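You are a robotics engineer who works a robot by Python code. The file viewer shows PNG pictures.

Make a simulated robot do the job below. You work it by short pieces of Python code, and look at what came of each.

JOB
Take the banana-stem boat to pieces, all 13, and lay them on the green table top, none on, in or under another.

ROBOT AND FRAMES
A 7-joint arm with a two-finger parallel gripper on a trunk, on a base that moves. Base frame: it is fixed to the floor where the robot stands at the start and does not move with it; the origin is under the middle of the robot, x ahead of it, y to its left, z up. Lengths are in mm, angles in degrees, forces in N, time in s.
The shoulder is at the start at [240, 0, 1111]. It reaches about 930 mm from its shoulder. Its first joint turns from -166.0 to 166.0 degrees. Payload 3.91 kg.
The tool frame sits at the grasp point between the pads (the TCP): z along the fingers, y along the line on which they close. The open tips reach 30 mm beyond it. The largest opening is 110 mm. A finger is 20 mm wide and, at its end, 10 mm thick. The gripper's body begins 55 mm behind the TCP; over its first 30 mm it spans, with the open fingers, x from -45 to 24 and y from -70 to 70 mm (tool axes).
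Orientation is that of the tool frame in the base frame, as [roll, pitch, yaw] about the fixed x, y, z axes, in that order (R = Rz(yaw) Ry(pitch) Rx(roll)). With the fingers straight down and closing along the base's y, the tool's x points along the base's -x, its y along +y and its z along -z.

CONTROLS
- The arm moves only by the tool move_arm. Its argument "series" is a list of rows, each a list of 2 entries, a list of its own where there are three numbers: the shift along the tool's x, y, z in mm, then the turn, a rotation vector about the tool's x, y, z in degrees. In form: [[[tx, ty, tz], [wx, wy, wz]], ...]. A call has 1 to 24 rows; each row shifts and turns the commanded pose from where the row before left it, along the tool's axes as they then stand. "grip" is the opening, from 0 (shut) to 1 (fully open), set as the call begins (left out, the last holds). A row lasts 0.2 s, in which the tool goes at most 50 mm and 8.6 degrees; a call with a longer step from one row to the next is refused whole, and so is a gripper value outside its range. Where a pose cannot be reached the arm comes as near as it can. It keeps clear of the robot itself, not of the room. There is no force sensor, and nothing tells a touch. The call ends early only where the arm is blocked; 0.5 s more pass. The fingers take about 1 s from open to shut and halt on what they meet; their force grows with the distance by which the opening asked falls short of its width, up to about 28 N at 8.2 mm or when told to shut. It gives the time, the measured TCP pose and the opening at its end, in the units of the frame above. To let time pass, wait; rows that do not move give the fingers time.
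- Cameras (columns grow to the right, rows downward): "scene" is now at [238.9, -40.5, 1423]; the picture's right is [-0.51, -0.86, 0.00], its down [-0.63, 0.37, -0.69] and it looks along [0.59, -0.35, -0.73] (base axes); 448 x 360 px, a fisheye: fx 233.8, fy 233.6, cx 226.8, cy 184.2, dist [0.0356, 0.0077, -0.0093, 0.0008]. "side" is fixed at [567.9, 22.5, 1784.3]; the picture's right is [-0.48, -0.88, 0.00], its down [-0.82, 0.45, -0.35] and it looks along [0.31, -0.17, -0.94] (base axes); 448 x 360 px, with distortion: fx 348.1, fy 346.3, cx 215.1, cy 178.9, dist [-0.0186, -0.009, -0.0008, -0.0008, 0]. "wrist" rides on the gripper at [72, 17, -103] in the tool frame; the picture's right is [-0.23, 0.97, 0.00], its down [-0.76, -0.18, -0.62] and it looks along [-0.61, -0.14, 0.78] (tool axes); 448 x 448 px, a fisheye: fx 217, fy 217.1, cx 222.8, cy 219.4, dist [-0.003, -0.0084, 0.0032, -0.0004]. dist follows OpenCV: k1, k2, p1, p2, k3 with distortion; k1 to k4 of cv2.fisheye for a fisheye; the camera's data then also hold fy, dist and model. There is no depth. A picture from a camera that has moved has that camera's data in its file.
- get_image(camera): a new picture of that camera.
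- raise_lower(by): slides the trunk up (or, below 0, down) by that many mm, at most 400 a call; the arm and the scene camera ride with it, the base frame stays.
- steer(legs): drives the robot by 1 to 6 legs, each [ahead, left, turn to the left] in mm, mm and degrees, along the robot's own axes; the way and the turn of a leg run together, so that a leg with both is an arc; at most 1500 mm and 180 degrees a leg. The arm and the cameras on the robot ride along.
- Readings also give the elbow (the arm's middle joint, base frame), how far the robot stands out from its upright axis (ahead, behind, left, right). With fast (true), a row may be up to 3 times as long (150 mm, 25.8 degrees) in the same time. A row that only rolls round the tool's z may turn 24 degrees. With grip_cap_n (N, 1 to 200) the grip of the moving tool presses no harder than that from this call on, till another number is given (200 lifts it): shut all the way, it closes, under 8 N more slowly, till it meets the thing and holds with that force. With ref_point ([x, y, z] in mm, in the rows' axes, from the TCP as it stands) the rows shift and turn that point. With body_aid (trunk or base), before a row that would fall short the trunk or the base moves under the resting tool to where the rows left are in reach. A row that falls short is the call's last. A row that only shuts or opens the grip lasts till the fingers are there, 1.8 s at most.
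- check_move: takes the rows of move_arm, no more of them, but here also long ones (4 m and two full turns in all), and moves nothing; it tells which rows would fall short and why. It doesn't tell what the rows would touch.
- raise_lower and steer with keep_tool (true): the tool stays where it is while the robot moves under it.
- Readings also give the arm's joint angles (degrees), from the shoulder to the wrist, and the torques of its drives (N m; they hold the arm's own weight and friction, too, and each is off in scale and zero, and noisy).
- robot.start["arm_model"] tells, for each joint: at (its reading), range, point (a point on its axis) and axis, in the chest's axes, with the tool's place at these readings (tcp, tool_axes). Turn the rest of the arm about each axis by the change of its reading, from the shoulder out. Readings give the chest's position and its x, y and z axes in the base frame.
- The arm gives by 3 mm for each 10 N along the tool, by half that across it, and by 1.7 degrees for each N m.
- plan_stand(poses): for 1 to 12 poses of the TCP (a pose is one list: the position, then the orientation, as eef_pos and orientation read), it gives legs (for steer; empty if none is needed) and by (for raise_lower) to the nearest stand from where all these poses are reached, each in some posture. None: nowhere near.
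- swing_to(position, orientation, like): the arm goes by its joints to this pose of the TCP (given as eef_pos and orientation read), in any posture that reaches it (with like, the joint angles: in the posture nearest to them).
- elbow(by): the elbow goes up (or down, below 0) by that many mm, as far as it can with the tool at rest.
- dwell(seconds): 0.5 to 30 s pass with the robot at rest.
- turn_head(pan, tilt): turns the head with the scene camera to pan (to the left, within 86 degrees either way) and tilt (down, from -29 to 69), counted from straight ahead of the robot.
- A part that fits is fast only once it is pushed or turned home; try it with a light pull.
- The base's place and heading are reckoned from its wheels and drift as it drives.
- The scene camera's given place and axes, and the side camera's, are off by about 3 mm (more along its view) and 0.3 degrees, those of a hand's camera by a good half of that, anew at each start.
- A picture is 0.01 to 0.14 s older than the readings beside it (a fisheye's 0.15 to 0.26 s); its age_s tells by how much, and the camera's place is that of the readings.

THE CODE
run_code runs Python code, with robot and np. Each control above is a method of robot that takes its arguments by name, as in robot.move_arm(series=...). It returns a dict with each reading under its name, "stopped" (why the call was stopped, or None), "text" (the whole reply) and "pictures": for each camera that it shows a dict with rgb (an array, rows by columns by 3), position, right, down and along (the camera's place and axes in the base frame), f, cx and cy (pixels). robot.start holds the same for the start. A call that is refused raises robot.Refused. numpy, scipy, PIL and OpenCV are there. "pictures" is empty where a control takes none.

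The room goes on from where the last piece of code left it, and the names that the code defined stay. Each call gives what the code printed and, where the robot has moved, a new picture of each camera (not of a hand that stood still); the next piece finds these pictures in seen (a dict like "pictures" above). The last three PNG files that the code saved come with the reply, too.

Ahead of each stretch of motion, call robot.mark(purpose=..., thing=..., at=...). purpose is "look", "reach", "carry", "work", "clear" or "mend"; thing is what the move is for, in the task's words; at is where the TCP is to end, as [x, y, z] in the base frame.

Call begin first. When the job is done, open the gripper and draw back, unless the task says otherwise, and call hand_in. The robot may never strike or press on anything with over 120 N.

Request:
begin()

```text
The code runs in /workdir/runs/start0.
time_s: 0.0
eef_pos: [593.1, 222.5, 1089.7]
orientation: [180.0, 0.0, 180.0]
grip_width: 109.9
joint angles: [-88.2, 96.0, 65.4, 113.2, 74.0, 109.8, 150.9]
joint torques: [-0.07, 12.93, -7.73, -1.25, -0.05, -0.02, -0.11]
elbow: [280.8, 352.7, 1165.5]
trunk travel left (down, up): [-626.0, 56.0]
robot x, y, heading: [0.0, 0.4, -0.3]
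stands out: [642.0, 340.0, 422.0, 340.0]
chest position: [139.9, -1.2, 1111.1]
chest axes: [[1.0, 0.0, 0.0], [0.0, 1.0, 0.0], [0.0, 0.0, 1.0]]
head pan, tilt: [-30.4, 46.7]
at 0 s; pictures: scene, wrist, side
```

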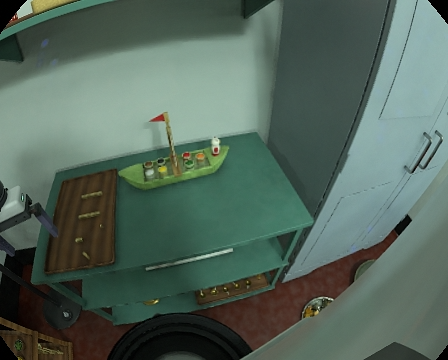

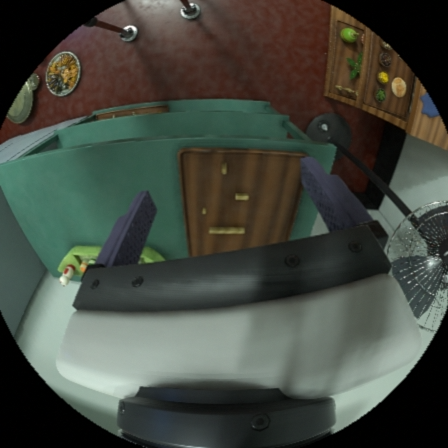

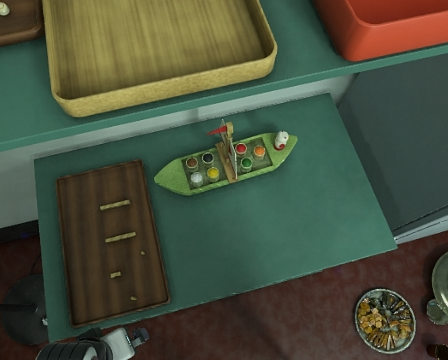

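```python
from PIL import Image
import cv2, json
print(robot.start.keys())
print(robot.start['text'])
print(robot.start['arm_model'])
P=robot.start['pictures']
for k,v in P.items():
    print(k,{a:(b if a!='rgb' else b.shape) for a,b in v.items()})
def crop(pic,x0,y0,x1,y1,s,name):
    im=Image.fromarray(pic['rgb'] if isinstance(pic,dict) else pic).crop((x0,y0,x1,y1)).resize(((x1-x0)*s,(y1-y0)*s),Image.BICUBIC)
    im.save(name)
crop(P['side'],145,105,305,205,7,'a.png')
crop(P['scene'],110,100,240,200,8,'b.png')
```

```text
dict_keys(['stopped', 'text', 'time_s', 'eef_pos', 'orientation', 'grip_width', 'joint angles', 'joint torques', 'elbow', 'trunk travel left (down, up)', 'robot x, y, heading', 'stands out', 'chest position', 'chest axes', 'head pan, tilt', 'pictures', 'arm_model'])
time_s: 0.0
eef_pos: [593.1, 222.5, 1089.7]
orientation: [180.0, 0.0, 180.0]
grip_width: 109.9
joint angles: [-88.2, 96.0, 65.4, 113.2, 74.0, 109.8, 150.9]
joint torques: [-0.07, 12.93, -7.73, -1.25, -0.05, -0.02, -0.11]
elbow: [280.8, 352.7, 1165.5]
trunk travel left (down, up): [-626.0, 56.0]
robot x, y, heading: [0.0, 0.4, -0.3]
stands out: [642.0, 340.0, 422.0, 340.0]
chest position: [139.9, -1.2, 1111.1]
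chest axes: [[1.0, 0.0, 0.0], [0.0, 1.0, 0.0], [0.0, 0.0, 1.0]]
head pan, tilt: [-30.4, 46.7]
{'at': [-88.2, 96.0, 65.41, 113.2, 74.01, 109.82, 150.89], 'range': [[-164.0, 164.0], [-66.0, 124.0], [-147.0, 147.0], [2.0, 147.0], [-164.0, 164.0], [-115.0, 115.0], [-172.0, 172.0]], 'point': [[100.0, 0.0, 100.0], [100.0, 0.0, 0.0], [103.4, 107.4, 11.3], [143.3, 355.3, 52.3], [251.6, 333.8, 100.5], [452.8, 221.7, 183.5], [452.8, 221.7, 113.5]], 'axis': [[0.0, 0.0, -1.0], [0.9995, -0.0314, 0.0], [0.0313, 0.994, 0.1046], [0.4189, 0.082, -0.9043], [0.8218, -0.4578, 0.3392], [0.4866, 0.8736, 0.0], [0.0001, -0.0001, -1.0]], 'slides': [False, False, False, False, False, False, False], 'tcp': [452.8, 221.7, -21.5], 'tool_axes': [[-1.0, 0.0001, -0.0001], [0.0001, 1.0, -0.0001], [0.0001, -0.0001, -1.0]]}
scene {'position': array([ 238.9,  -40.5, 1423. ]), 'right': array([-0.5066, -0.8622,  0.    ]), 'down': array([-0.6273,  0.3686, -0.686 ]), 'along': array([ 0.5915, -0.3475, -0.7276]), 'f': 233.8, 'cx': 226.8, 'cy': 184.2, 'fy': 233.6, 'dist': array([ 0.0356,  0.0077, -0.0093,  0.0008]), 'model': 'fisheye', 'age_s': 0.177, 'rgb': (360, 448, 3)}
wrist {'position': array([ 520.4,  239.2, 1193.3]), 'right': array([ 0.2279,  0.9737, -0.0014]), 'down': array([ 0.7613, -0.1773,  0.6237]), 'along': array([ 0.6071, -0.1432, -0.7817]), 'f': 217.0, 'cx': 222.8, 'cy': 219.4, 'fy': 217.1, 'dist': array([-0.003 , -0.0084,  0.0032, -0.0004]), 'model': 'fisheye', 'age_s': 0.217, 'rgb': (448, 448, 3)}
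side {'position': array([ 567.9,   22.5, 1784.3]), 'right': array([-0.4812, -0.8766,  0.    ]), 'down': array([-0.8202,  0.4503, -0.353 ]), 'along': array([ 0.3094, -0.1699, -0.9356]), 'f': 348.1, 'cx': 215.1, 'cy': 178.9, 'fy': 346.3, 'dist': array([-0.0186, -0.009 , -0.0008, -0.0008,  0.    ]), 'model': 'radial', 'age_s': 0.04, 'rgb': (360, 448, 3)}
at 0 s; pictures: a.png, b.png
```

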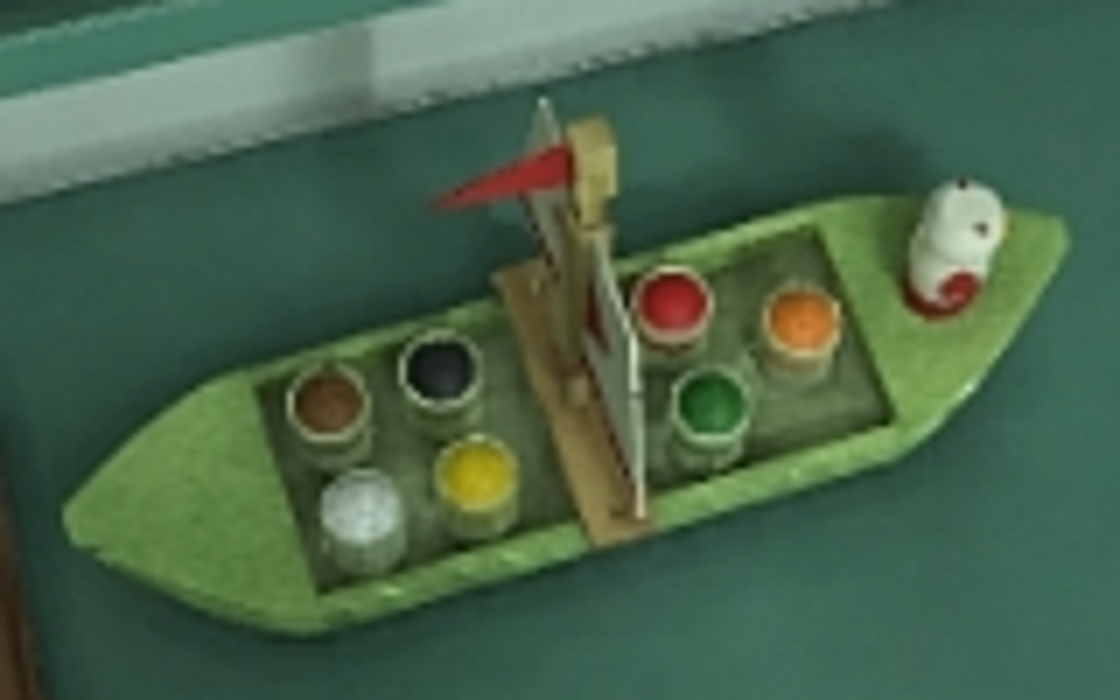

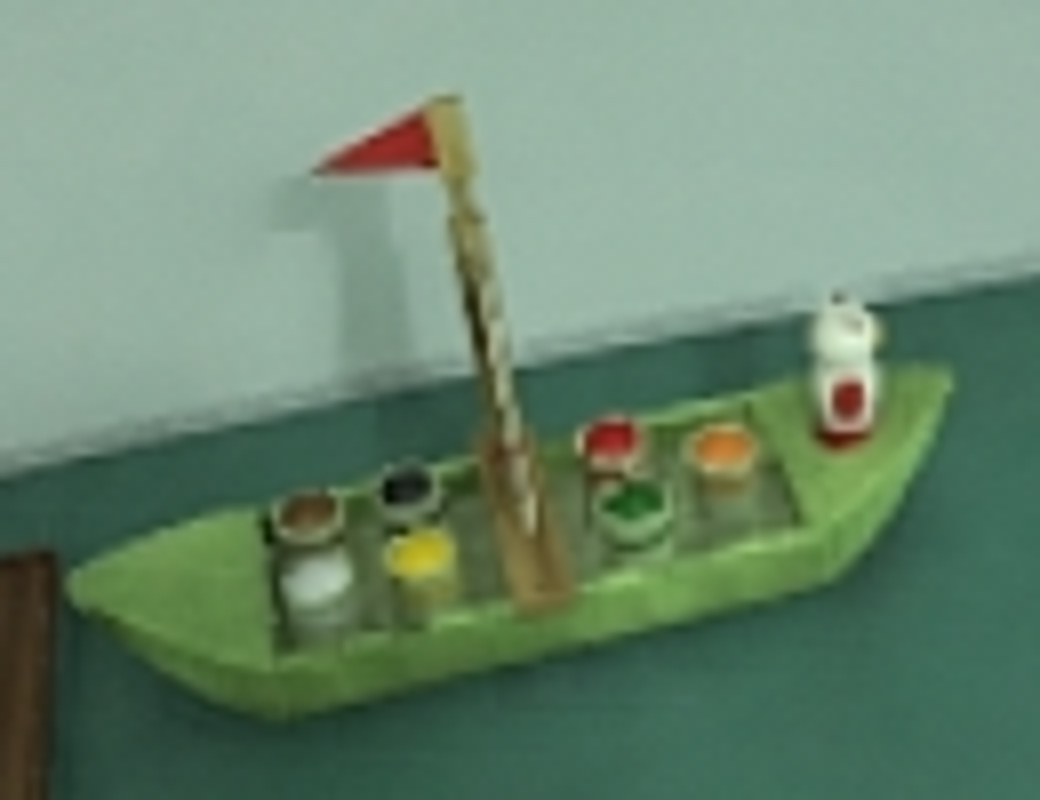

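```python
from scipy.spatial.transform import Rotation as Rot
def camR(p): return np.array([p['right'],p['down'],p['along']],float)
def K(p): return np.array([[p['f'],0,p['cx']],[0,p.get('fy',p['f']),p['cy']],[0,0,1.]])
def ray(p,u,v):
    pt=np.array([[[u,v]]],float)
    if p['model']=='fisheye':
        xd=(u-p['cx'])/p['f']; yd=(v-p['cy'])/p['fy']; td=np.hypot(xd,yd); k=p['dist']; t=td
        for _ in range(20):
            f=t*(1+k[0]*t**2+k[1]*t**4+k[2]*t**6+k[3]*t**8)-td
            t-=f/(1+3*k[0]*t**2+5*k[1]*t**4+7*k[2]*t**6+9*k[3]*t**8)
        d=np.array([np.sin(t)*xd/max(td,1e-9),np.sin(t)*yd/max(td,1e-9),np.cos(t)])
    else:
        q=cv2.undistortPoints(pt,K(p),np.array(p['dist'],float))[0,0]
        d=np.array([q[0],q[1],1.])
    d=camR(p).T@d
    return d/np.linalg.norm(d)
def proj(p,X):
    X=np.atleast_2d(np.array(X,float)); c=(X-p['position'])@camR(p).T
    if p['model']=='fisheye':
        r=np.hypot(c[:,0],c[:,1]); t=np.arctan2(r,c[:,2]); k=p['dist']
        td=t*(1+k[0]*t**2+k[1]*t**4+k[2]*t**6+k[3]*t**8)
        return np.stack([p['cx']+p['f']*td*c[:,0]/np.maximum(r,1e-9),p['cy']+p['fy']*td*c[:,1]/np.maximum(r,1e-9)],1)
    q,_=cv2.projectPoints(c,np.zeros(3),np.zeros(3),K(p),np.array(p['dist'],float))
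    return q[:,0]
def tri(obs):
    A=np.zeros((3,3));b=np.zeros(3)
    for p,(u,v) in obs:
        d=ray(p,u,v);M=np.eye(3)-np.outer(d,d);A+=M;b+=M@p['position']
    X=np.linalg.solve(A,b)
    return X,[float(np.linalg.norm(proj(p,X)[0]-uv)) for p,uv in obs]
def onz(p,u,v,z):
    d=ray(p,u,v);return p['position']+d*(z-p['position'][2])/d[2]
def A(x,y): return (145+x/7-.5,105+y/7-.5)
def B(x,y): return (110+x/8-.5,100+y/8-.5)
pts={'brown':((328,402),(309,512)),'black':((440,368),(407,487)),'white':((361,508),(318,577)),'yellow':((477,473),(420,552)),'red':((671,299),(610,438)),'green':((710,403),(634,500)),'orange':((801,319),(722,446)),
'stern':((64,518),(68,582)),'bow':((1070,230),(953,372)),'flagtip':((425,208),(308,174)),'captop':((589,132),(445,100)),'birdhead':((965,215),(846,322)),
'holdNL':((318,594),(277,652)),'holdNR':((895,424),(808,525)),'holdFR':((816,225),(750,405)),'holdFL':((252,385),(258,518)),
'thwNL':((594,546),(520,614)),'thwNR':((655,528),(575,600)),'thwFL':((494,275),(478,440))}
np.set_printoptions(precision=1,suppress=True)
for k,(a,b) in pts.items():
    X,e=tri([(P['side'],A(*a)),(P['scene'],B(*b))]);print(k,X,np.round(e,1))
crop(P['side'],0,60,448,360,3,'a.png')
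crop(P['scene'],0,90,340,340,4,'b.png')
crop(P['wrist'],0,100,340,320,4,'c.png')
```

```text
brown [ 959.6 -111.8  843.4] [0.4 0.3]
black [ 950.8 -160.4  843.5] [0.4 0.3]
white [ 909.8 -101.7  845.3] [0.3 0.2]
yellow [ 900.5 -150.6  845.1] [0.5 0.4]
red [ 931.8 -261.8  843.8] [0.6 0.4]
green [ 881.6 -252.2  844.6] [0.3 0.2]
orange [ 897.  -306.1  843.8] [0.4 0.3]
stern [959.7   8.6 856.9] [0.5 0.4]
bow [ 872.3 -422.5  859.9] [0.5 0.4]
flagtip [ 927.3 -146.5 1038.4] [0.5 0.3]
captop [ 917.1 -205.9 1057.5] [0. 0.]
birdhead [ 884.8 -369.7  901.5] [0.1 0.1]
holdNL [890.5 -70.8 828.4] [0.2 0.1]
holdNR [ 841.1 -322.4  827. ] [0. 0.]
holdFR [ 939.1 -341.3  826.7] [0.5 0.4]
holdFL [988.7 -89.1 828.1] [0.4 0.3]
thwNL [ 853.8 -180.7  828.9] [0.5 0.4]
thwNR [ 848.3 -206.5  829.7] [0.6 0.5]
thwFL [ 985.1 -206.6  828.1] [0. 0.]
at 0 s; pictures: a.png, b.png, c.png
```

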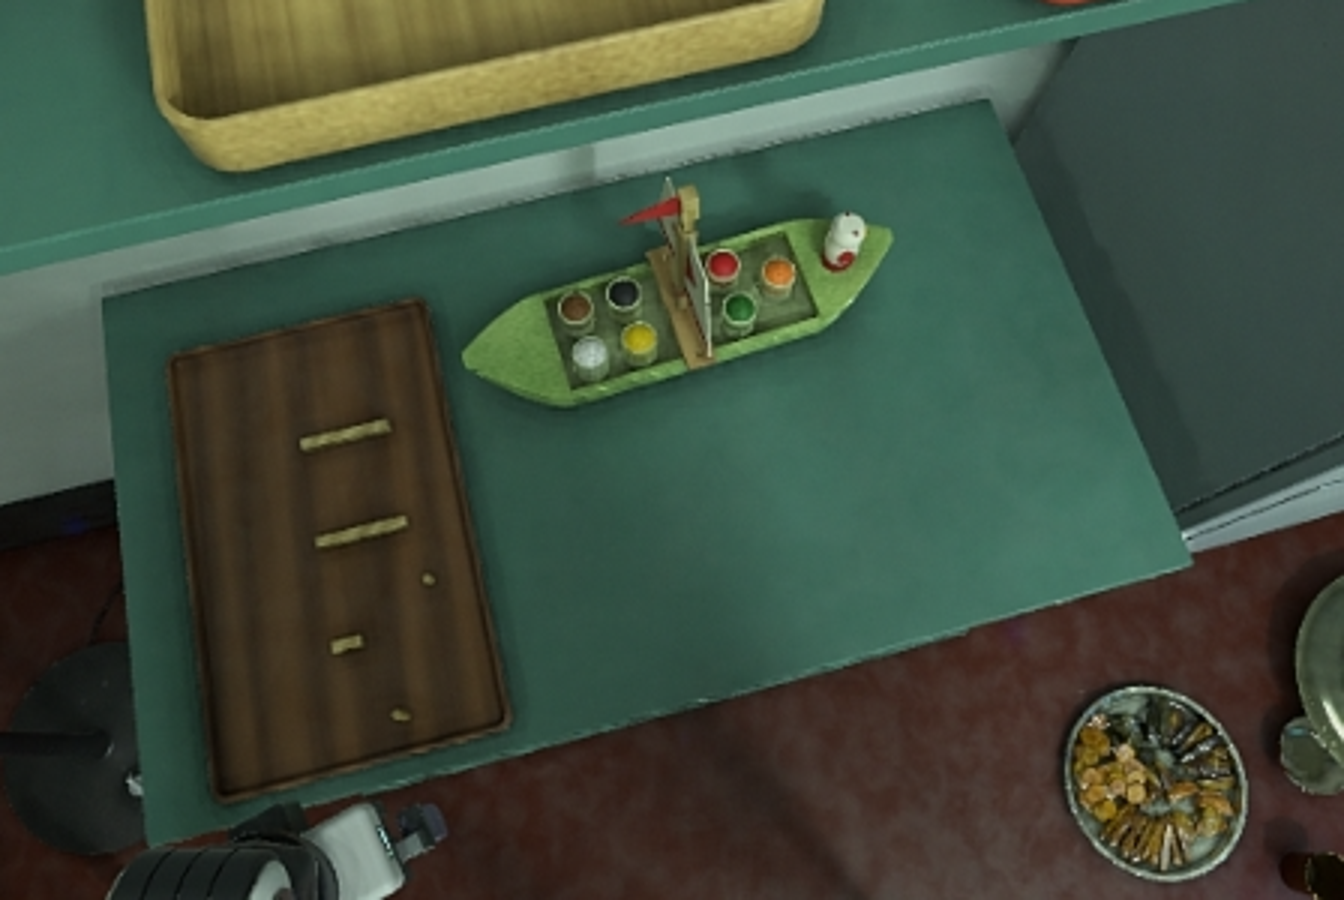

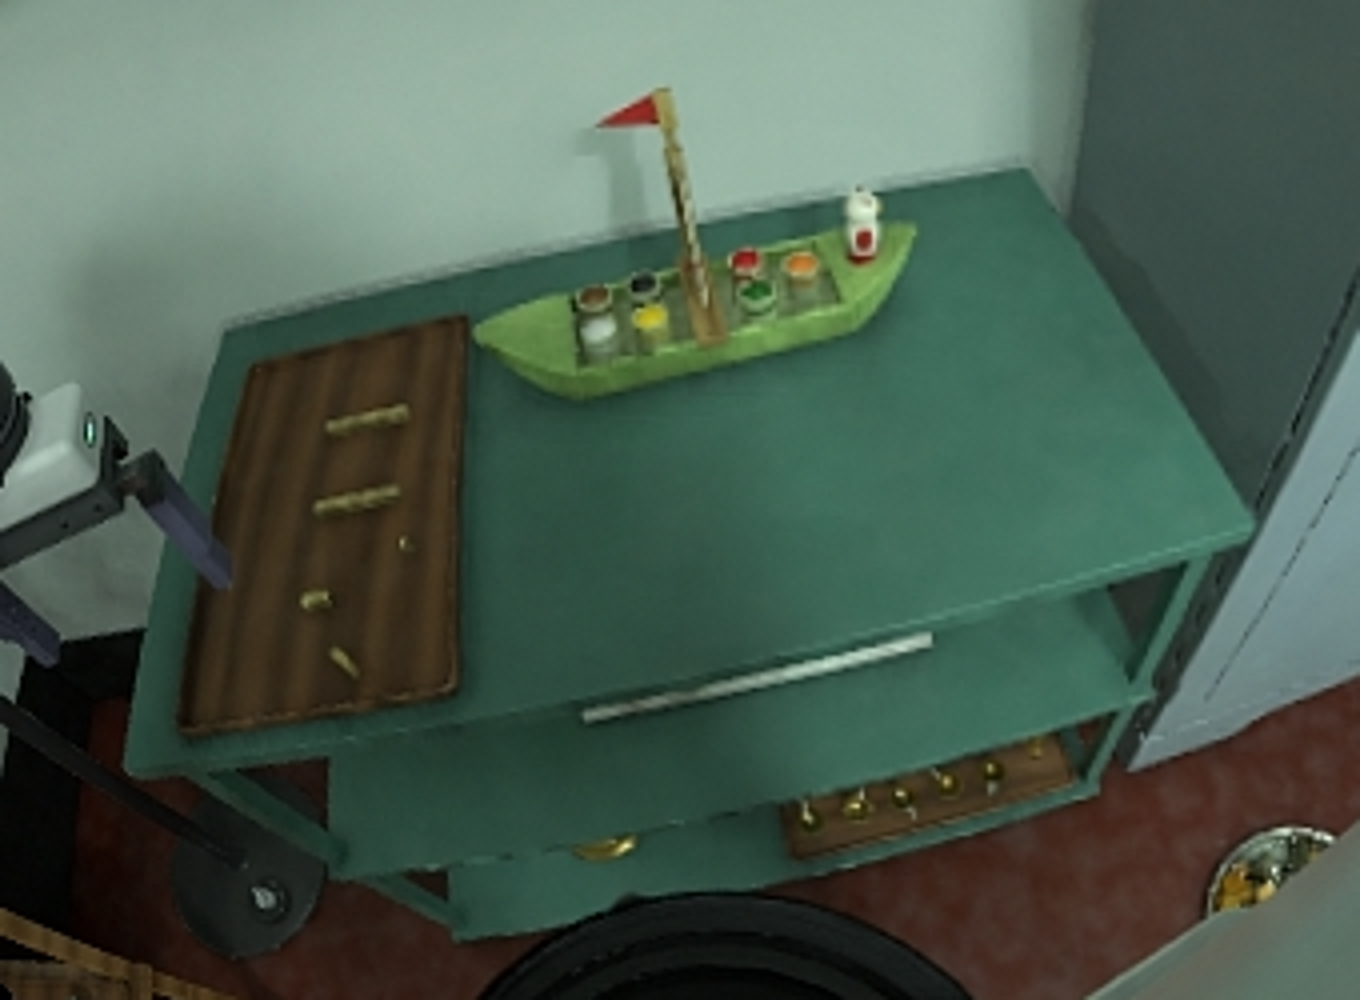

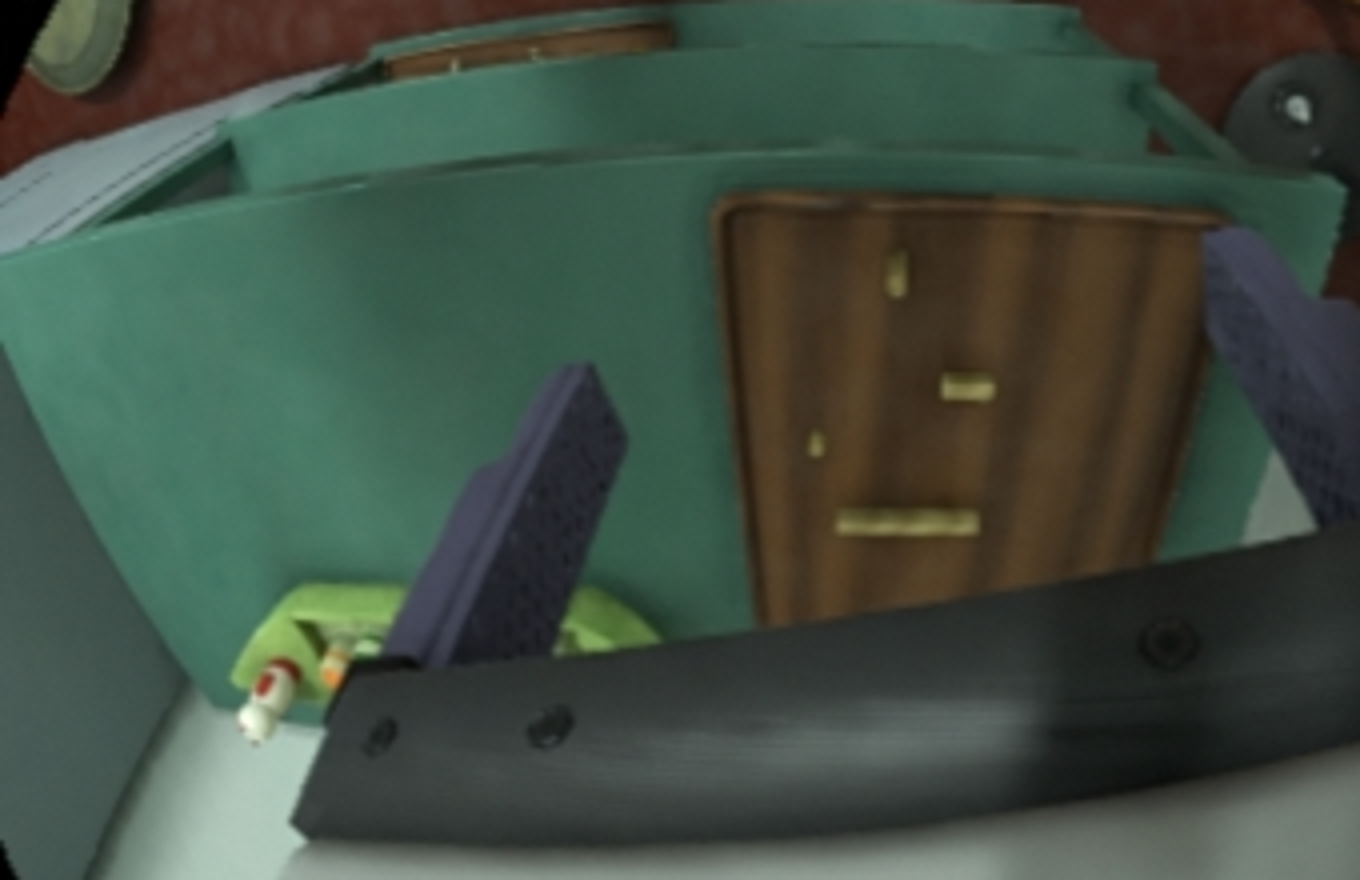

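```python
def A3(x,y): return (x/3-.5,60+y/3-.5)
def B4(x,y): return (x/4-.5,90+y/4-.5)
tp={'tabFL':((103,297),(225,330)),'tabFR':((990,99),(1027,168)),'tabNR':((1194,564),(1254,522)),'tabNL':((149,846),(124,768)),
'trayFR':((426,297),(467,315)),'trayNR':((512,725),(459,692)),'trayNL':((216,802),(179,731)),'trayFL':((167,357),(249,365))}
for k,(a,b) in tp.items():
    X,e=tri([(P['side'],A3(*a)),(P['scene'],B4(*b))]);print(k,X,np.round(e,1))
def avg(cam,n=8):
    ps=[robot.get_image(camera=cam)['pictures'][cam] for _ in range(n)]
    p=dict(ps[-1]);p['rgb']=np.mean([q['rgb'].astype(float) for q in ps],0).round().astype(np.uint8);return p
S0=avg('side');C0=avg('scene')
def crop(pic,x0,y0,x1,y1,s,name,gain=1.0):
    a=pic['rgb'] if isinstance(pic,dict) else pic
    a=np.clip(a.astype(float)*gain,0,255).astype(np.uint8)
    im=Image.fromarray(a).crop((x0,y0,x1,y1)).resize(((x1-x0)*s,(y1-y0)*s),Image.LANCZOS)
    im.save(name)
crop(S0,200,112,260,192,14,'a.png',1.3)
crop(C0,140,105,200,185,14,'b.png',1.2)
crop(C0,0,0,448,360,3,'c.png')
```

```text
tabFL [1228.2  309.6  792.2] [1.  0.6]
tabFR [ 986.4 -647.7  788.4] [0.5 0.3]
tabNR [ 461.  -512.4  790. ] [0.7 0.5]
tabNL [704.4 445.9 785.3] [0.7 0.4]
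trayFR [1061.2   14.   801. ] [1.1 0.8]
trayNR [643.4 120.6 790.7] [0.6 0.5]
trayNL [709.3 375.8 796.5] [0.3 0.2]
trayFL [1124.9  270.4  803.9] [1.  0.7]
at 0 s; pictures: a.png, b.png, c.png
```

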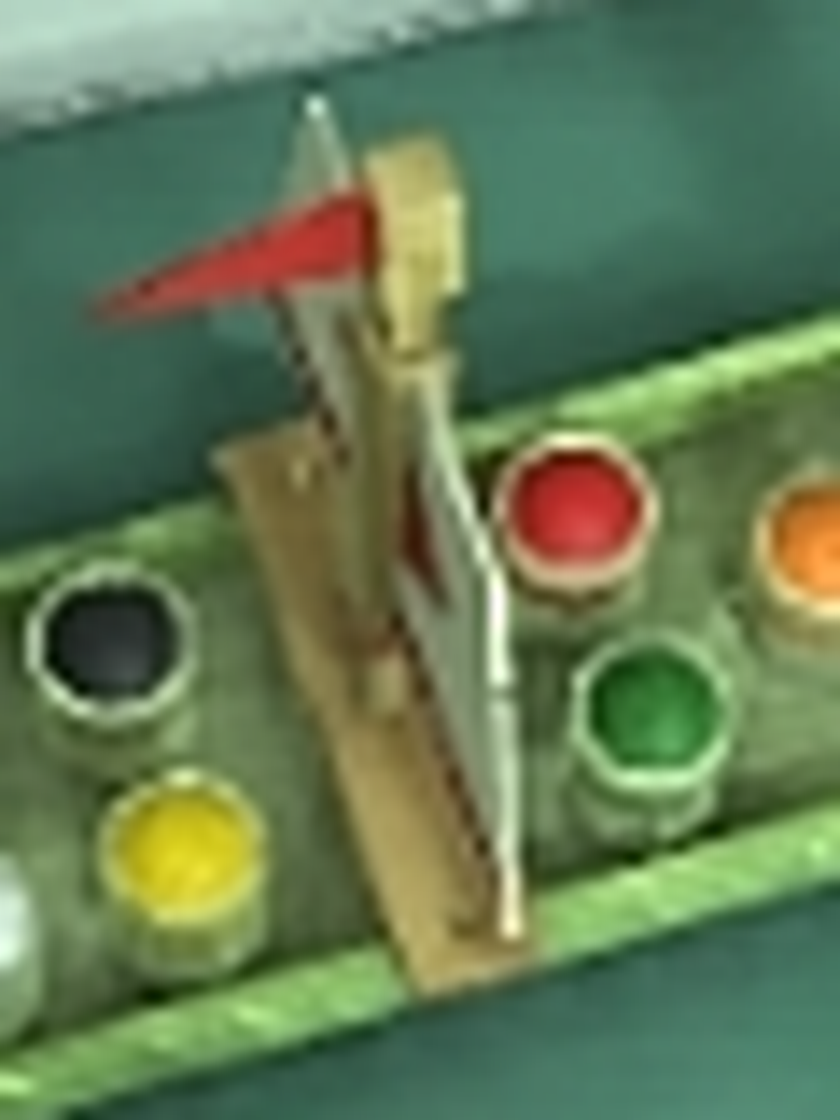

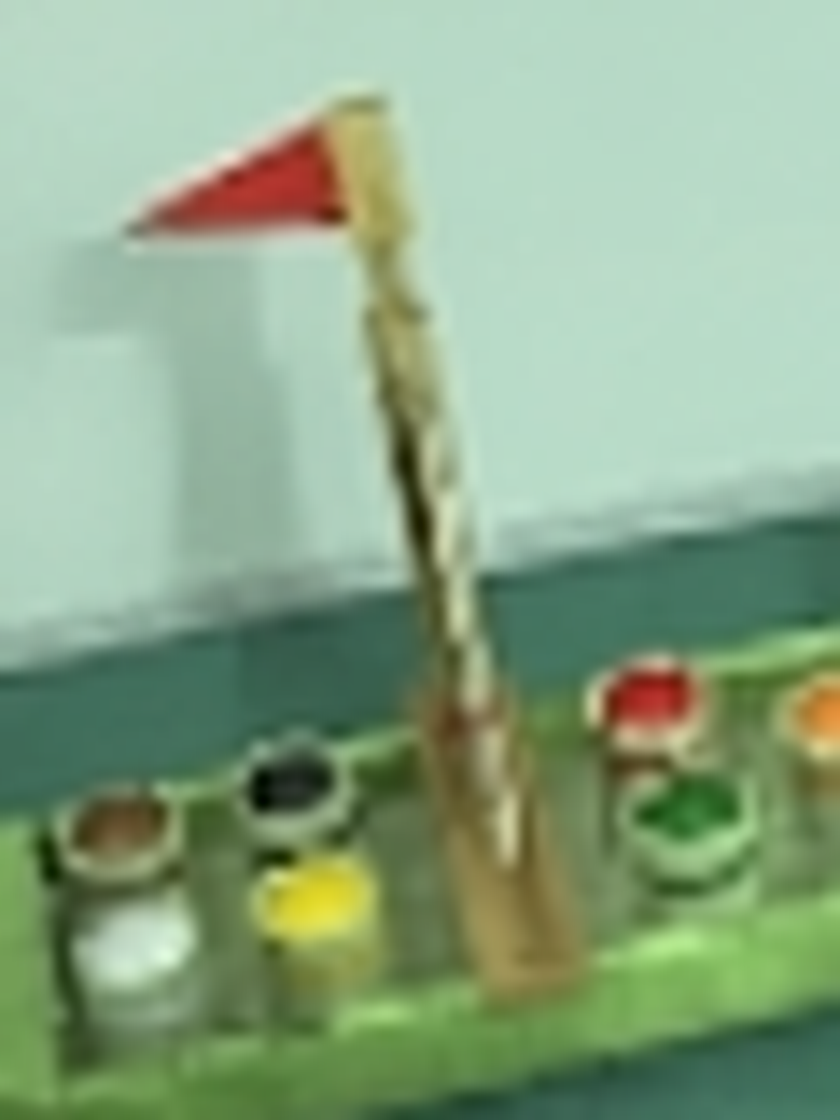

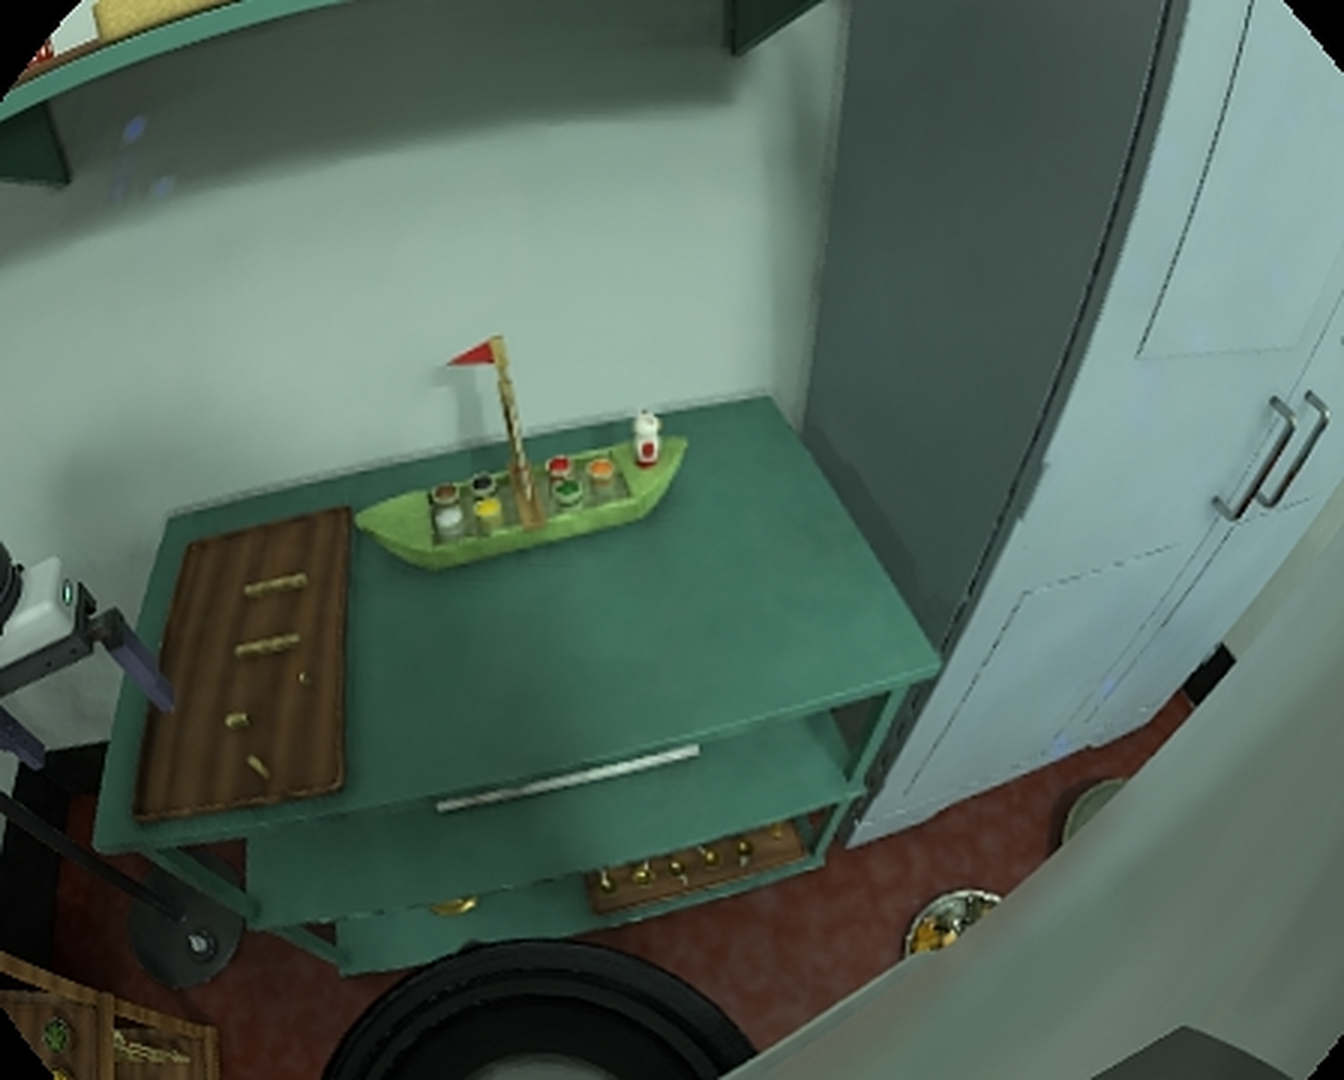

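```python
nT=np.array([0.970,-0.245,0]);aT=np.array([-0.245,-0.970,0])
# shelf edge: ray planes
def edge(p1,uv1,p2,uv2):
    d1=ray(p1,*uv1);d2=ray(p2,*uv2)
    M=np.array([[d1@nT,-d2@nT],[d1[2],-d2[2]]]);dp=p2['position']-p1['position']
    t=np.linalg.solve(M,[dp@nT,dp[2]]);X=p1['position']+t[0]*d1;return X@nT,X[2]
print('shelf lower front',edge(S0,A3(600,141),C0,(150/3,62/3)))
print('shelf upper front',edge(S0,A3(600,120),C0,(150/3,43/3)))
for z in (1350,1400,1450): print(z,onz(S0,*A3(600,141),z)@nT,onz(S0,*A3(50,266),z)@nT,onz(S0,*A3(1150,18),z)@nT)
# bracket tips on the wall
for uv in [(68/3,185/3),(737/3,55/3)]:
    d=ray(C0,*uv);t=(1125-C0['position']@nT)/(d@nT);print('bracket',C0['position']+t*d)
def SA(x,y): return (200+x/14-.5,112+y/14-.5)
def CA(x,y): return (140+x/14-.5,105+y/14-.5)
for k,(a,b) in {'sail near low':((512,935),(508,862)),'sail near top':((497,575),(440,445)),'sleeve top':((410,365),(398,315)),'cap top':((412,180),(358,105))}.items():
    X,e=tri([(S0,SA(*a)),(C0,CA(*b))]);print(k,X,np.round(e,1))
nB=np.array([0.980,-0.199,0]);aB=np.array([-0.199,-0.980,0])
M0=np.array([916.5,-206.5,0])
def onplane(p,uv,n,X0):
    d=ray(p,*uv);return p['position']+d*((X0-p['position'])@n)/(d@n)
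for uv in [(315,100),(497,575),(512,935),(275,285)]:
    for off in (0,4,8):
        X=onplane(S0,SA(*uv),aB,M0+off*aB);print(uv,off,X,(X-M0)@nB)
```

```text
shelf lower front (np.float64(774.3735723391204), np.float64(1420.479749108752))
shelf upper front (np.float64(775.5140023797661), np.float64(1433.5602275129377))
1350 818.7402304320525 817.8185212324146 819.9756991702615
1400 787.2654744532299 786.4498795984733 788.3587064037105
1450 755.7907184744074 755.0812379645319 756.7417136371596
bracket [1218.1  231.  1312.8]
bracket [1014.2 -576.3 1313.3]
sail near low [ 838.2 -189.9  887.6] [0.7 0.6]
sail near top [ 868.4 -199.   991. ] [0.2 0.1]
sleeve top [ 906.8 -203.2 1004.7] [0.2 0.1]
cap top [ 913.4 -204.6 1059.4] [0. 0.]
(315, 100) 0 [ 966.2 -216.6  997.6] 50.732043638444644
(315, 100) 4 [ 976.5 -222.8  977.3] 62.029958784263144
(315, 100) 8 [ 986.8 -228.9  957. ] 73.32787393008152
(497, 575) 0 [ 863.3 -195.7 1004.4] -54.26452212887789
(497, 575) 4 [ 870.9 -201.3  984.3] -45.67534916490143
(497, 575) 8 [ 878.6 -207.   964.2] -37.08617620092497
(512, 935) 0 [ 836.1 -190.2  894.7] -82.0683344543153
(512, 935) 4 [ 843.  -195.7  871.8] -74.19645503905194
(512, 935) 8 [ 849.9 -201.1  848.8] -66.32457562378869
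(275, 285) 0 [ 986.5 -220.7  889.5] 71.39073315408947
(275, 285) 4 [ 997.3 -227.   866.4] 83.22160919537775
(275, 285) 8 [1008.1 -233.3  843.4] 95.05248523666582
at 0 s; pictures: none, as the robot has not moved
```

```python
from scipy.optimize import least_squares
AM=robot.start['arm_model']
q0=np.array(AM['at']);RNG=np.array(AM['range']);PT=np.array(AM['point']);AX=np.array(AM['axis']);AX/=np.linalg.norm(AX,axis=1)[:,None]
T0=np.array(AM['tcp']);R0=np.array(AM['tool_axes']).T
def fk(q,chest=np.zeros(3),CR=np.eye(3)):
    R=np.eye(3);t=np.zeros(3);pts=[]
    for i in range(7):
        pts.append(R@PT[i]+t)
        Ri=Rot.from_rotvec(AX[i]*np.radians(q[i]-q0[i])).as_matrix()
        t=R@(PT[i]-Ri@PT[i])+t;R=R@Ri
    return CR@(R@T0+t)+chest,CR@R@R0,np.array(pts)@CR.T+chest
def ik(p,R,qi,chest,CR=np.eye(3),w=0.02,lim=True):
    def f(q):
        a,b,_=fk(q,chest,CR)
        return np.r_[a-p,np.degrees(Rot.from_matrix(b@R.T).as_rotvec())*4,w*(q-qi)]
    lo=RNG[:,0].copy();hi=RNG[:,1].copy()
    if not lim: lo[6]=-720;hi[6]=720
    s=least_squares(f,np.clip(qi,lo+.1,hi-.1),bounds=(lo,hi))
    return s.x,np.linalg.norm(s.fun[:6])
def toolR(z,xh):
    z=np.array(z,float);z/=np.linalg.norm(z);x=np.array(xh,float);x=x-z*(x@z);x/=np.linalg.norm(x);return np.array([x,np.cross(z,x),z]).T
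def yawR(yaw): return toolR([0,0,-1],[np.cos(np.radians(yaw)),np.sin(np.radians(yaw)),0])
def rpy(R): return Rot.from_matrix(R).as_euler('xyz',degrees=True)
UP=np.array([0,0,1.])
def BP(a,n,z): return M0+a*aB+n*nB+z*UP
def stand(x,y,h,z):
    CR=Rot.from_euler('z',h,degrees=True).as_matrix();return np.array([x,y,z])+CR@np.array([140,0,0]),CR
def sideR(pitch): # fingers toward the bow, pitch below horizontal, camera on top
    c,s=np.cos(np.radians(pitch)),np.sin(np.radians(pitch));return toolR(aB*c-UP*s,UP*c+aB*s)
for st in [(130,-30,-14,1111),(110,-130,-14,1111),(130,-30,-14,1000)]:
    ch,CR=stand(*st);print('stand',st)
    for nm,p,R in [('flag x to stern',BP(0,0,1060),yawR(78.5)),('flag x to bow',BP(0,0,1060),yawR(258.5)),('flag side45',BP(0,0,1045),sideR(45)),('flag side0',BP(-20,0,1045),sideR(0)),('sail',BP(-25,0,950),sideR(0)),('sail up',BP(-25,0,1140),sideR(0)),('sail lay',np.array([700,-100,830]),yawR(258.5)),('sail lay2',np.array([700,-100,830]),yawR(300)),('cup',BP(-100,25,860),yawR(168.5)),('cup',BP(100,0,860),yawR(168.5)),('bird',BP(165,0,900),yawR(168.5)),('put',np.array([580,-400,840]),yawR(168.5))]:
        q,e=ik(p,R,q0,ch,CR,lim=False);_,_,pts=fk(q,ch,CR);print('  ',nm,q,round(e,1),'elbow',pts[3])
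```

```text
stand (130, -30, -14, 1111)
   flag x to stern [-43.4  97.1  75.1  82.8  84.6 105.6 226.4] 0.0 elbow [ 689.8   57.  1164.8]
   flag x to bow [-44.5 102.4  81.   82.8  78.6 100.3  47.2] 0.0 elbow [ 682.4   59.9 1194. ]
   flag side45 [-57.   90.5  78.9  82.4  51.4  79.2  62.1] 0.0 elbow [ 649.6  132.2 1121.2]
   flag side0 [-60.3  70.2  74.1  76.1  25.6  76.7  80.1] 0.0 elbow [623.8 135.6 998.3]
   sail [-59.2  61.9  75.2  70.2  31.8  81.1  87. ] 0.0 elbow [613.9 116.4 949.7]
   sail up [-59.9  78.8  70.7  76.4  20.1  75.6  73.9] 0.0 elbow [ 634.3  143.8 1052.6]
   sail lay [-82.6  59.8  91.7 134.1 113.7 109.4  39.7] 0.0 elbow [508.9 188.3 928.9]
   sail lay2 [-82.7  53.6  89.1 134.1 117.4 115.    1.1] 0.0 elbow [501.2 169.2 897.6]
   cup [-51.2  82.   87.3  79.   98.3  91.2 149.9] 0.0 elbow [ 668.5   99.4 1062.9]
   cup [-34.6  81.1  87.1  85.2  99.1  92.1 127.3] 0.0 elbow [ 708.5    4.3 1057.4]
   bird [-26.3  85.   85.1  81.5  95.6  94.1 122.7] 0.0 elbow [ 721.   -45.9 1082.9]
   put [-24.   69.8  91.1 126.8 107.1 101.1  76.2] 0.0 elbow [701.5 -64.4 986. ]
stand (110, -130, -14, 1111)
   flag x to stern [-52.5  96.9  74.8  80.8  85.5 106.  237.7] 0.0 elbow [ 642.9    7.1 1163.2]
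   flag x to bow [-53.5 101.   79.7  80.8  80.5 101.7  58.3] 0.0 elbow [ 636.8    8.9 1186.2]
   flag side45 [-61.4  89.4  76.8  73.2  51.1  89.3  71.6] 0.0 elbow [ 611.8   53.8 1115.2]
   flag side0 [-61.1  71.7  69.8  61.8  25.6  91.9  81.9] 0.0 elbow [ 602.4   42.5 1009.5]
   sail [-58.7  64.5  69.6  54.4  32.3  96.5  89.7] 0.0 elbow [600.9  20.5 966.9]
   sail up [-60.7  79.6  66.8  61.9  20.5  91.1  75.1] 0.0 elbow [ 610.9   49.3 1059.5]
   sail lay [-94.8  65.1  91.4 128.6 110.7 104.2  56. ] 0.0 elbow [430.  128.2 958.6]
   sail lay2 [-94.4  53.3  85.5 128.7 118.2 115.   19.6] 0.0 elbow [425.9  92.3 898. ]
   cup [-56.9  82.7  87.1  71.9  97.8  90.4 162.7] 0.0 elbow [ 628.6   29.4 1067.1]
   cup [-46.2  81.1  87.5  87.8  99.   92.2 136.2] 0.0 elbow [ 663.   -28.5 1057. ]
   bird [-39.   84.6  85.2  87.2  95.6  94.5 129.7] 0.0 elbow [ 682.8  -68.4 1080.3]
   put [-43.9  68.9  94.9 137.8 107.9 102.3  84.6] 0.0 elbow [650.6 -51.5 978.7]
stand (130, -30, -14, 1000)
   flag x to stern [-39.2 106.2  69.4  71.7  80.  114.1 229.9] 0.0 elbow [ 686.6   27.6 1112.6]
   flag x to bow [-41.4 113.9  79.7  71.6  69.7 106.4  52.1] 0.0 elbow [ 668.9   31.5 1151.4]
   flag side45 [-54.7 101.2  74.9  75.3  42.8  85.2  59.7] 0.0 elbow [ 651.5  115.1 1079.1]
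   flag side0 [-59.5  80.2  70.2  76.6  19.3  74.9  72.8] 0.0 elbow [636.8 143.  950.7]
   sail [-60.4  71.7  73.6  76.   24.6  76.9  79.1] 0.0 elbow [625.1 138.6 896.6]
   sail up [-57.3  88.6  65.3  71.8  15.5  76.4  66.5] 0.0 elbow [ 647.3  135.4 1005.7]
   sail lay [-79.4  88.9  83.1 135.3  85.9  95.6  31.5] 0.0 elbow [544.8 224.6 997.4]
   sail lay2 [-79.6  91.4  84.2 135.3  84.9  93.1  -9.8] 0.0 elbow [ 543.3  225.2 1012.2]
   cup [-50.6  91.   81.5  78.5  90.7  98.6 149.5] 0.0 elbow [ 672.6   98.4 1011.9]
   cup [-34.1  91.3  81.8  84.7  89.5  98.2 126.7] 0.0 elbow [ 712.8    2.7 1013.1]
   bird [-25.3  95.3  80.6  79.   86.5 100.2 123.1] 0.0 elbow [ 720.7  -52.1 1039.1]
   put [-22.5  91.8  83.4 127.3  84.5  94.2  72.4] 0.0 elbow [ 723.8  -69.4 1015.5]
at 0 s; pictures: none, as the robot has not moved
```

```python
LAST={}
def upd(r):
    global LAST
    LAST=r
    return r
def pose(r=None):
    r=r or LAST
    return np.array(r['eef_pos'],float),Rot.from_euler('xyz',r['orientation'],degrees=True).as_matrix()
def brief(r):
    print({k:r[k] for k in ('stopped','time_s','eef_pos','orientation','grip_width','joint angles','joint torques','elbow','chest position') if k in r})
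robot.mark(purpose='reach',thing='flag of the boat',at=[713,192,1090])
r=upd(robot.steer(legs=[[120,-30,0]]));print(r['text'])
```

```text
time_s: 1.6
eef_pos: [717.1, 193.1, 1089.2]
orientation: [180.0, 0.0, -179.9]
grip_width: 109.9
joint angles: [-88.2, 96.0, 65.4, 113.2, 74.0, 109.8, 150.9]
joint torques: [0.13, 12.8, -7.67, -1.31, -0.04, 0.01, -0.1]
elbow: [404.1, 324.5, 1163.5]
trunk travel left (down, up): [-626.0, 56.0]
robot x, y, heading: [123.4, -30.7, 0.5]
stands out: [642.0, 340.0, 422.0, 340.0]
chest position: [265.1, -29.7, 1111.6]
chest axes: [[1.0, 0.0026, -0.0004], [-0.0026, 1.0, 0.0001], [0.0004, -0.0001, 1.0]]
head pan, tilt: [-30.4, 46.7]
at 2 s; pictures: scene, wrist, side
```

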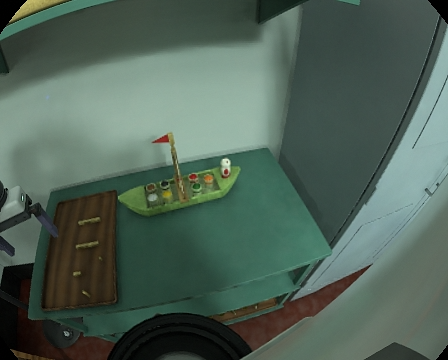

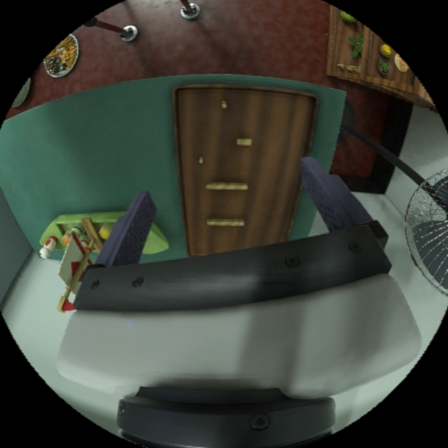

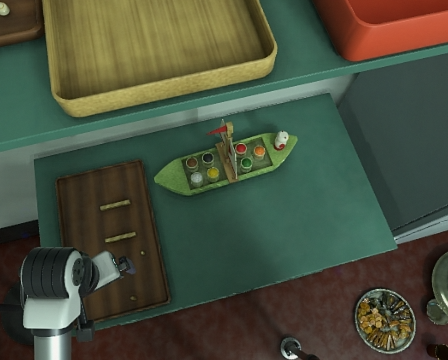

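```python
W1=avg('wrist',6);C1=avg('scene',6)
crop(W1,30,200,130,320,9,'a.png',1.2)
crop(C1,110,120,250,225,9,'b.png',1.2)
def rows_for(p0,R0_,wps,step=40,dstep=7.5):
    """wps: list of (p,R[,step[,dstep]]) ; straight segments"""
    rows=[];p=np.array(p0,float);R=R0_.copy()
    for w in wps:
        p1=np.array(w[0],float);R1=w[1];st=w[2] if len(w)>2 else step;ds=w[3] if len(w)>3 else dstep
        rv=Rot.from_matrix(R.T@R1).as_rotvec()
        n=max(1,int(np.ceil(max(np.linalg.norm(p1-p)/st,np.degrees(np.linalg.norm(rv))/ds)-1e-6)))
        dp=(p1-p)/n;dR=Rot.from_rotvec(rv/n).as_matrix()
        for i in range(n):
            rows.append([[round(float(x),3) for x in R.T@dp],[round(float(x),4) for x in np.degrees(rv/n)]]);R=R@dR
        p=p1
    return rows
def chest():
    return np.array(LAST['chest position']),np.array(LAST['chest axes']).T
def sim(rows,p=None,R=None,q=None,every=2):
    if p is None: p,R=pose()
    q=np.array(LAST['joint angles']) if q is None else q;ch,CR=chest()
    for i,(t,w) in enumerate(rows):
        p=p+R@np.array(t);R=R@Rot.from_rotvec(np.radians(w)).as_matrix()
        q,e=ik(p,R,q,ch,CR);_,_,pts=fk(q,ch,CR)
        if i%every==every-1 or i==len(rows)-1: print(i,p,'q',q,'e',round(e,1),'elb',pts[3],'wr',pts[5])
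    return p,R,q
p,R=pose()
rows=rows_for(p,R,[(BP(-120,0,1075),sideR(35))])
print(len(rows));sim(rows)
print(robot.check_move(series=rows)['text'])
```

```text
13
1 [ 751.5  149.7 1087. ] q [-79.4  98.   69.3 106.   66.8 109.5 135.9] e 0.0 elb [ 461.9  313.5 1174. ] wr [ 774.5  172.6 1289.4]
3 [ 785.8  106.3 1084.8] q [-71.3  98.6  72.6  98.2  59.8 108.  122.5] e 0.0 elb [ 509.6  295.9 1175.7] wr [ 826.4  155.5 1279.7]
5 [ 820.2   62.9 1082.6] q [-64.1  98.1  75.3  90.7  53.6 105.2 110.3] e 0.0 elb [ 550.   275.7 1170.9] wr [ 871.8  140.2 1265.4]
7 [ 854.5   19.6 1080.5] q [-57.8  96.7  77.3  84.   48.2 101.   98.9] e 0.0 elb [ 583.5  254.6 1161.5] wr [ 910.1  124.9 1247.3]
9 [ 888.9  -23.8 1078.3] q [-52.4  94.9  78.6  78.3  43.7  95.3  88.1] e 0.0 elb [ 610.6  233.6 1149.4] wr [ 940.9  107.9 1226.5]
11 [ 923.2  -67.2 1076.1] q [-47.6  92.9  79.5  73.9  40.1  88.   77.8] e 0.0 elb [ 632.2  213.3 1136.2] wr [ 964.5   87.6 1204. ]
12 [ 940.4  -88.9 1075. ] q [-45.5  91.9  79.9  72.3  38.6  83.7  72.8] e 0.0 elb [ 641.3  203.4 1129.6] wr [ 973.8   75.7 1192.6]
every row is in reach
at 2 s; pictures: scene, wrist, side, a.png, b.png
```

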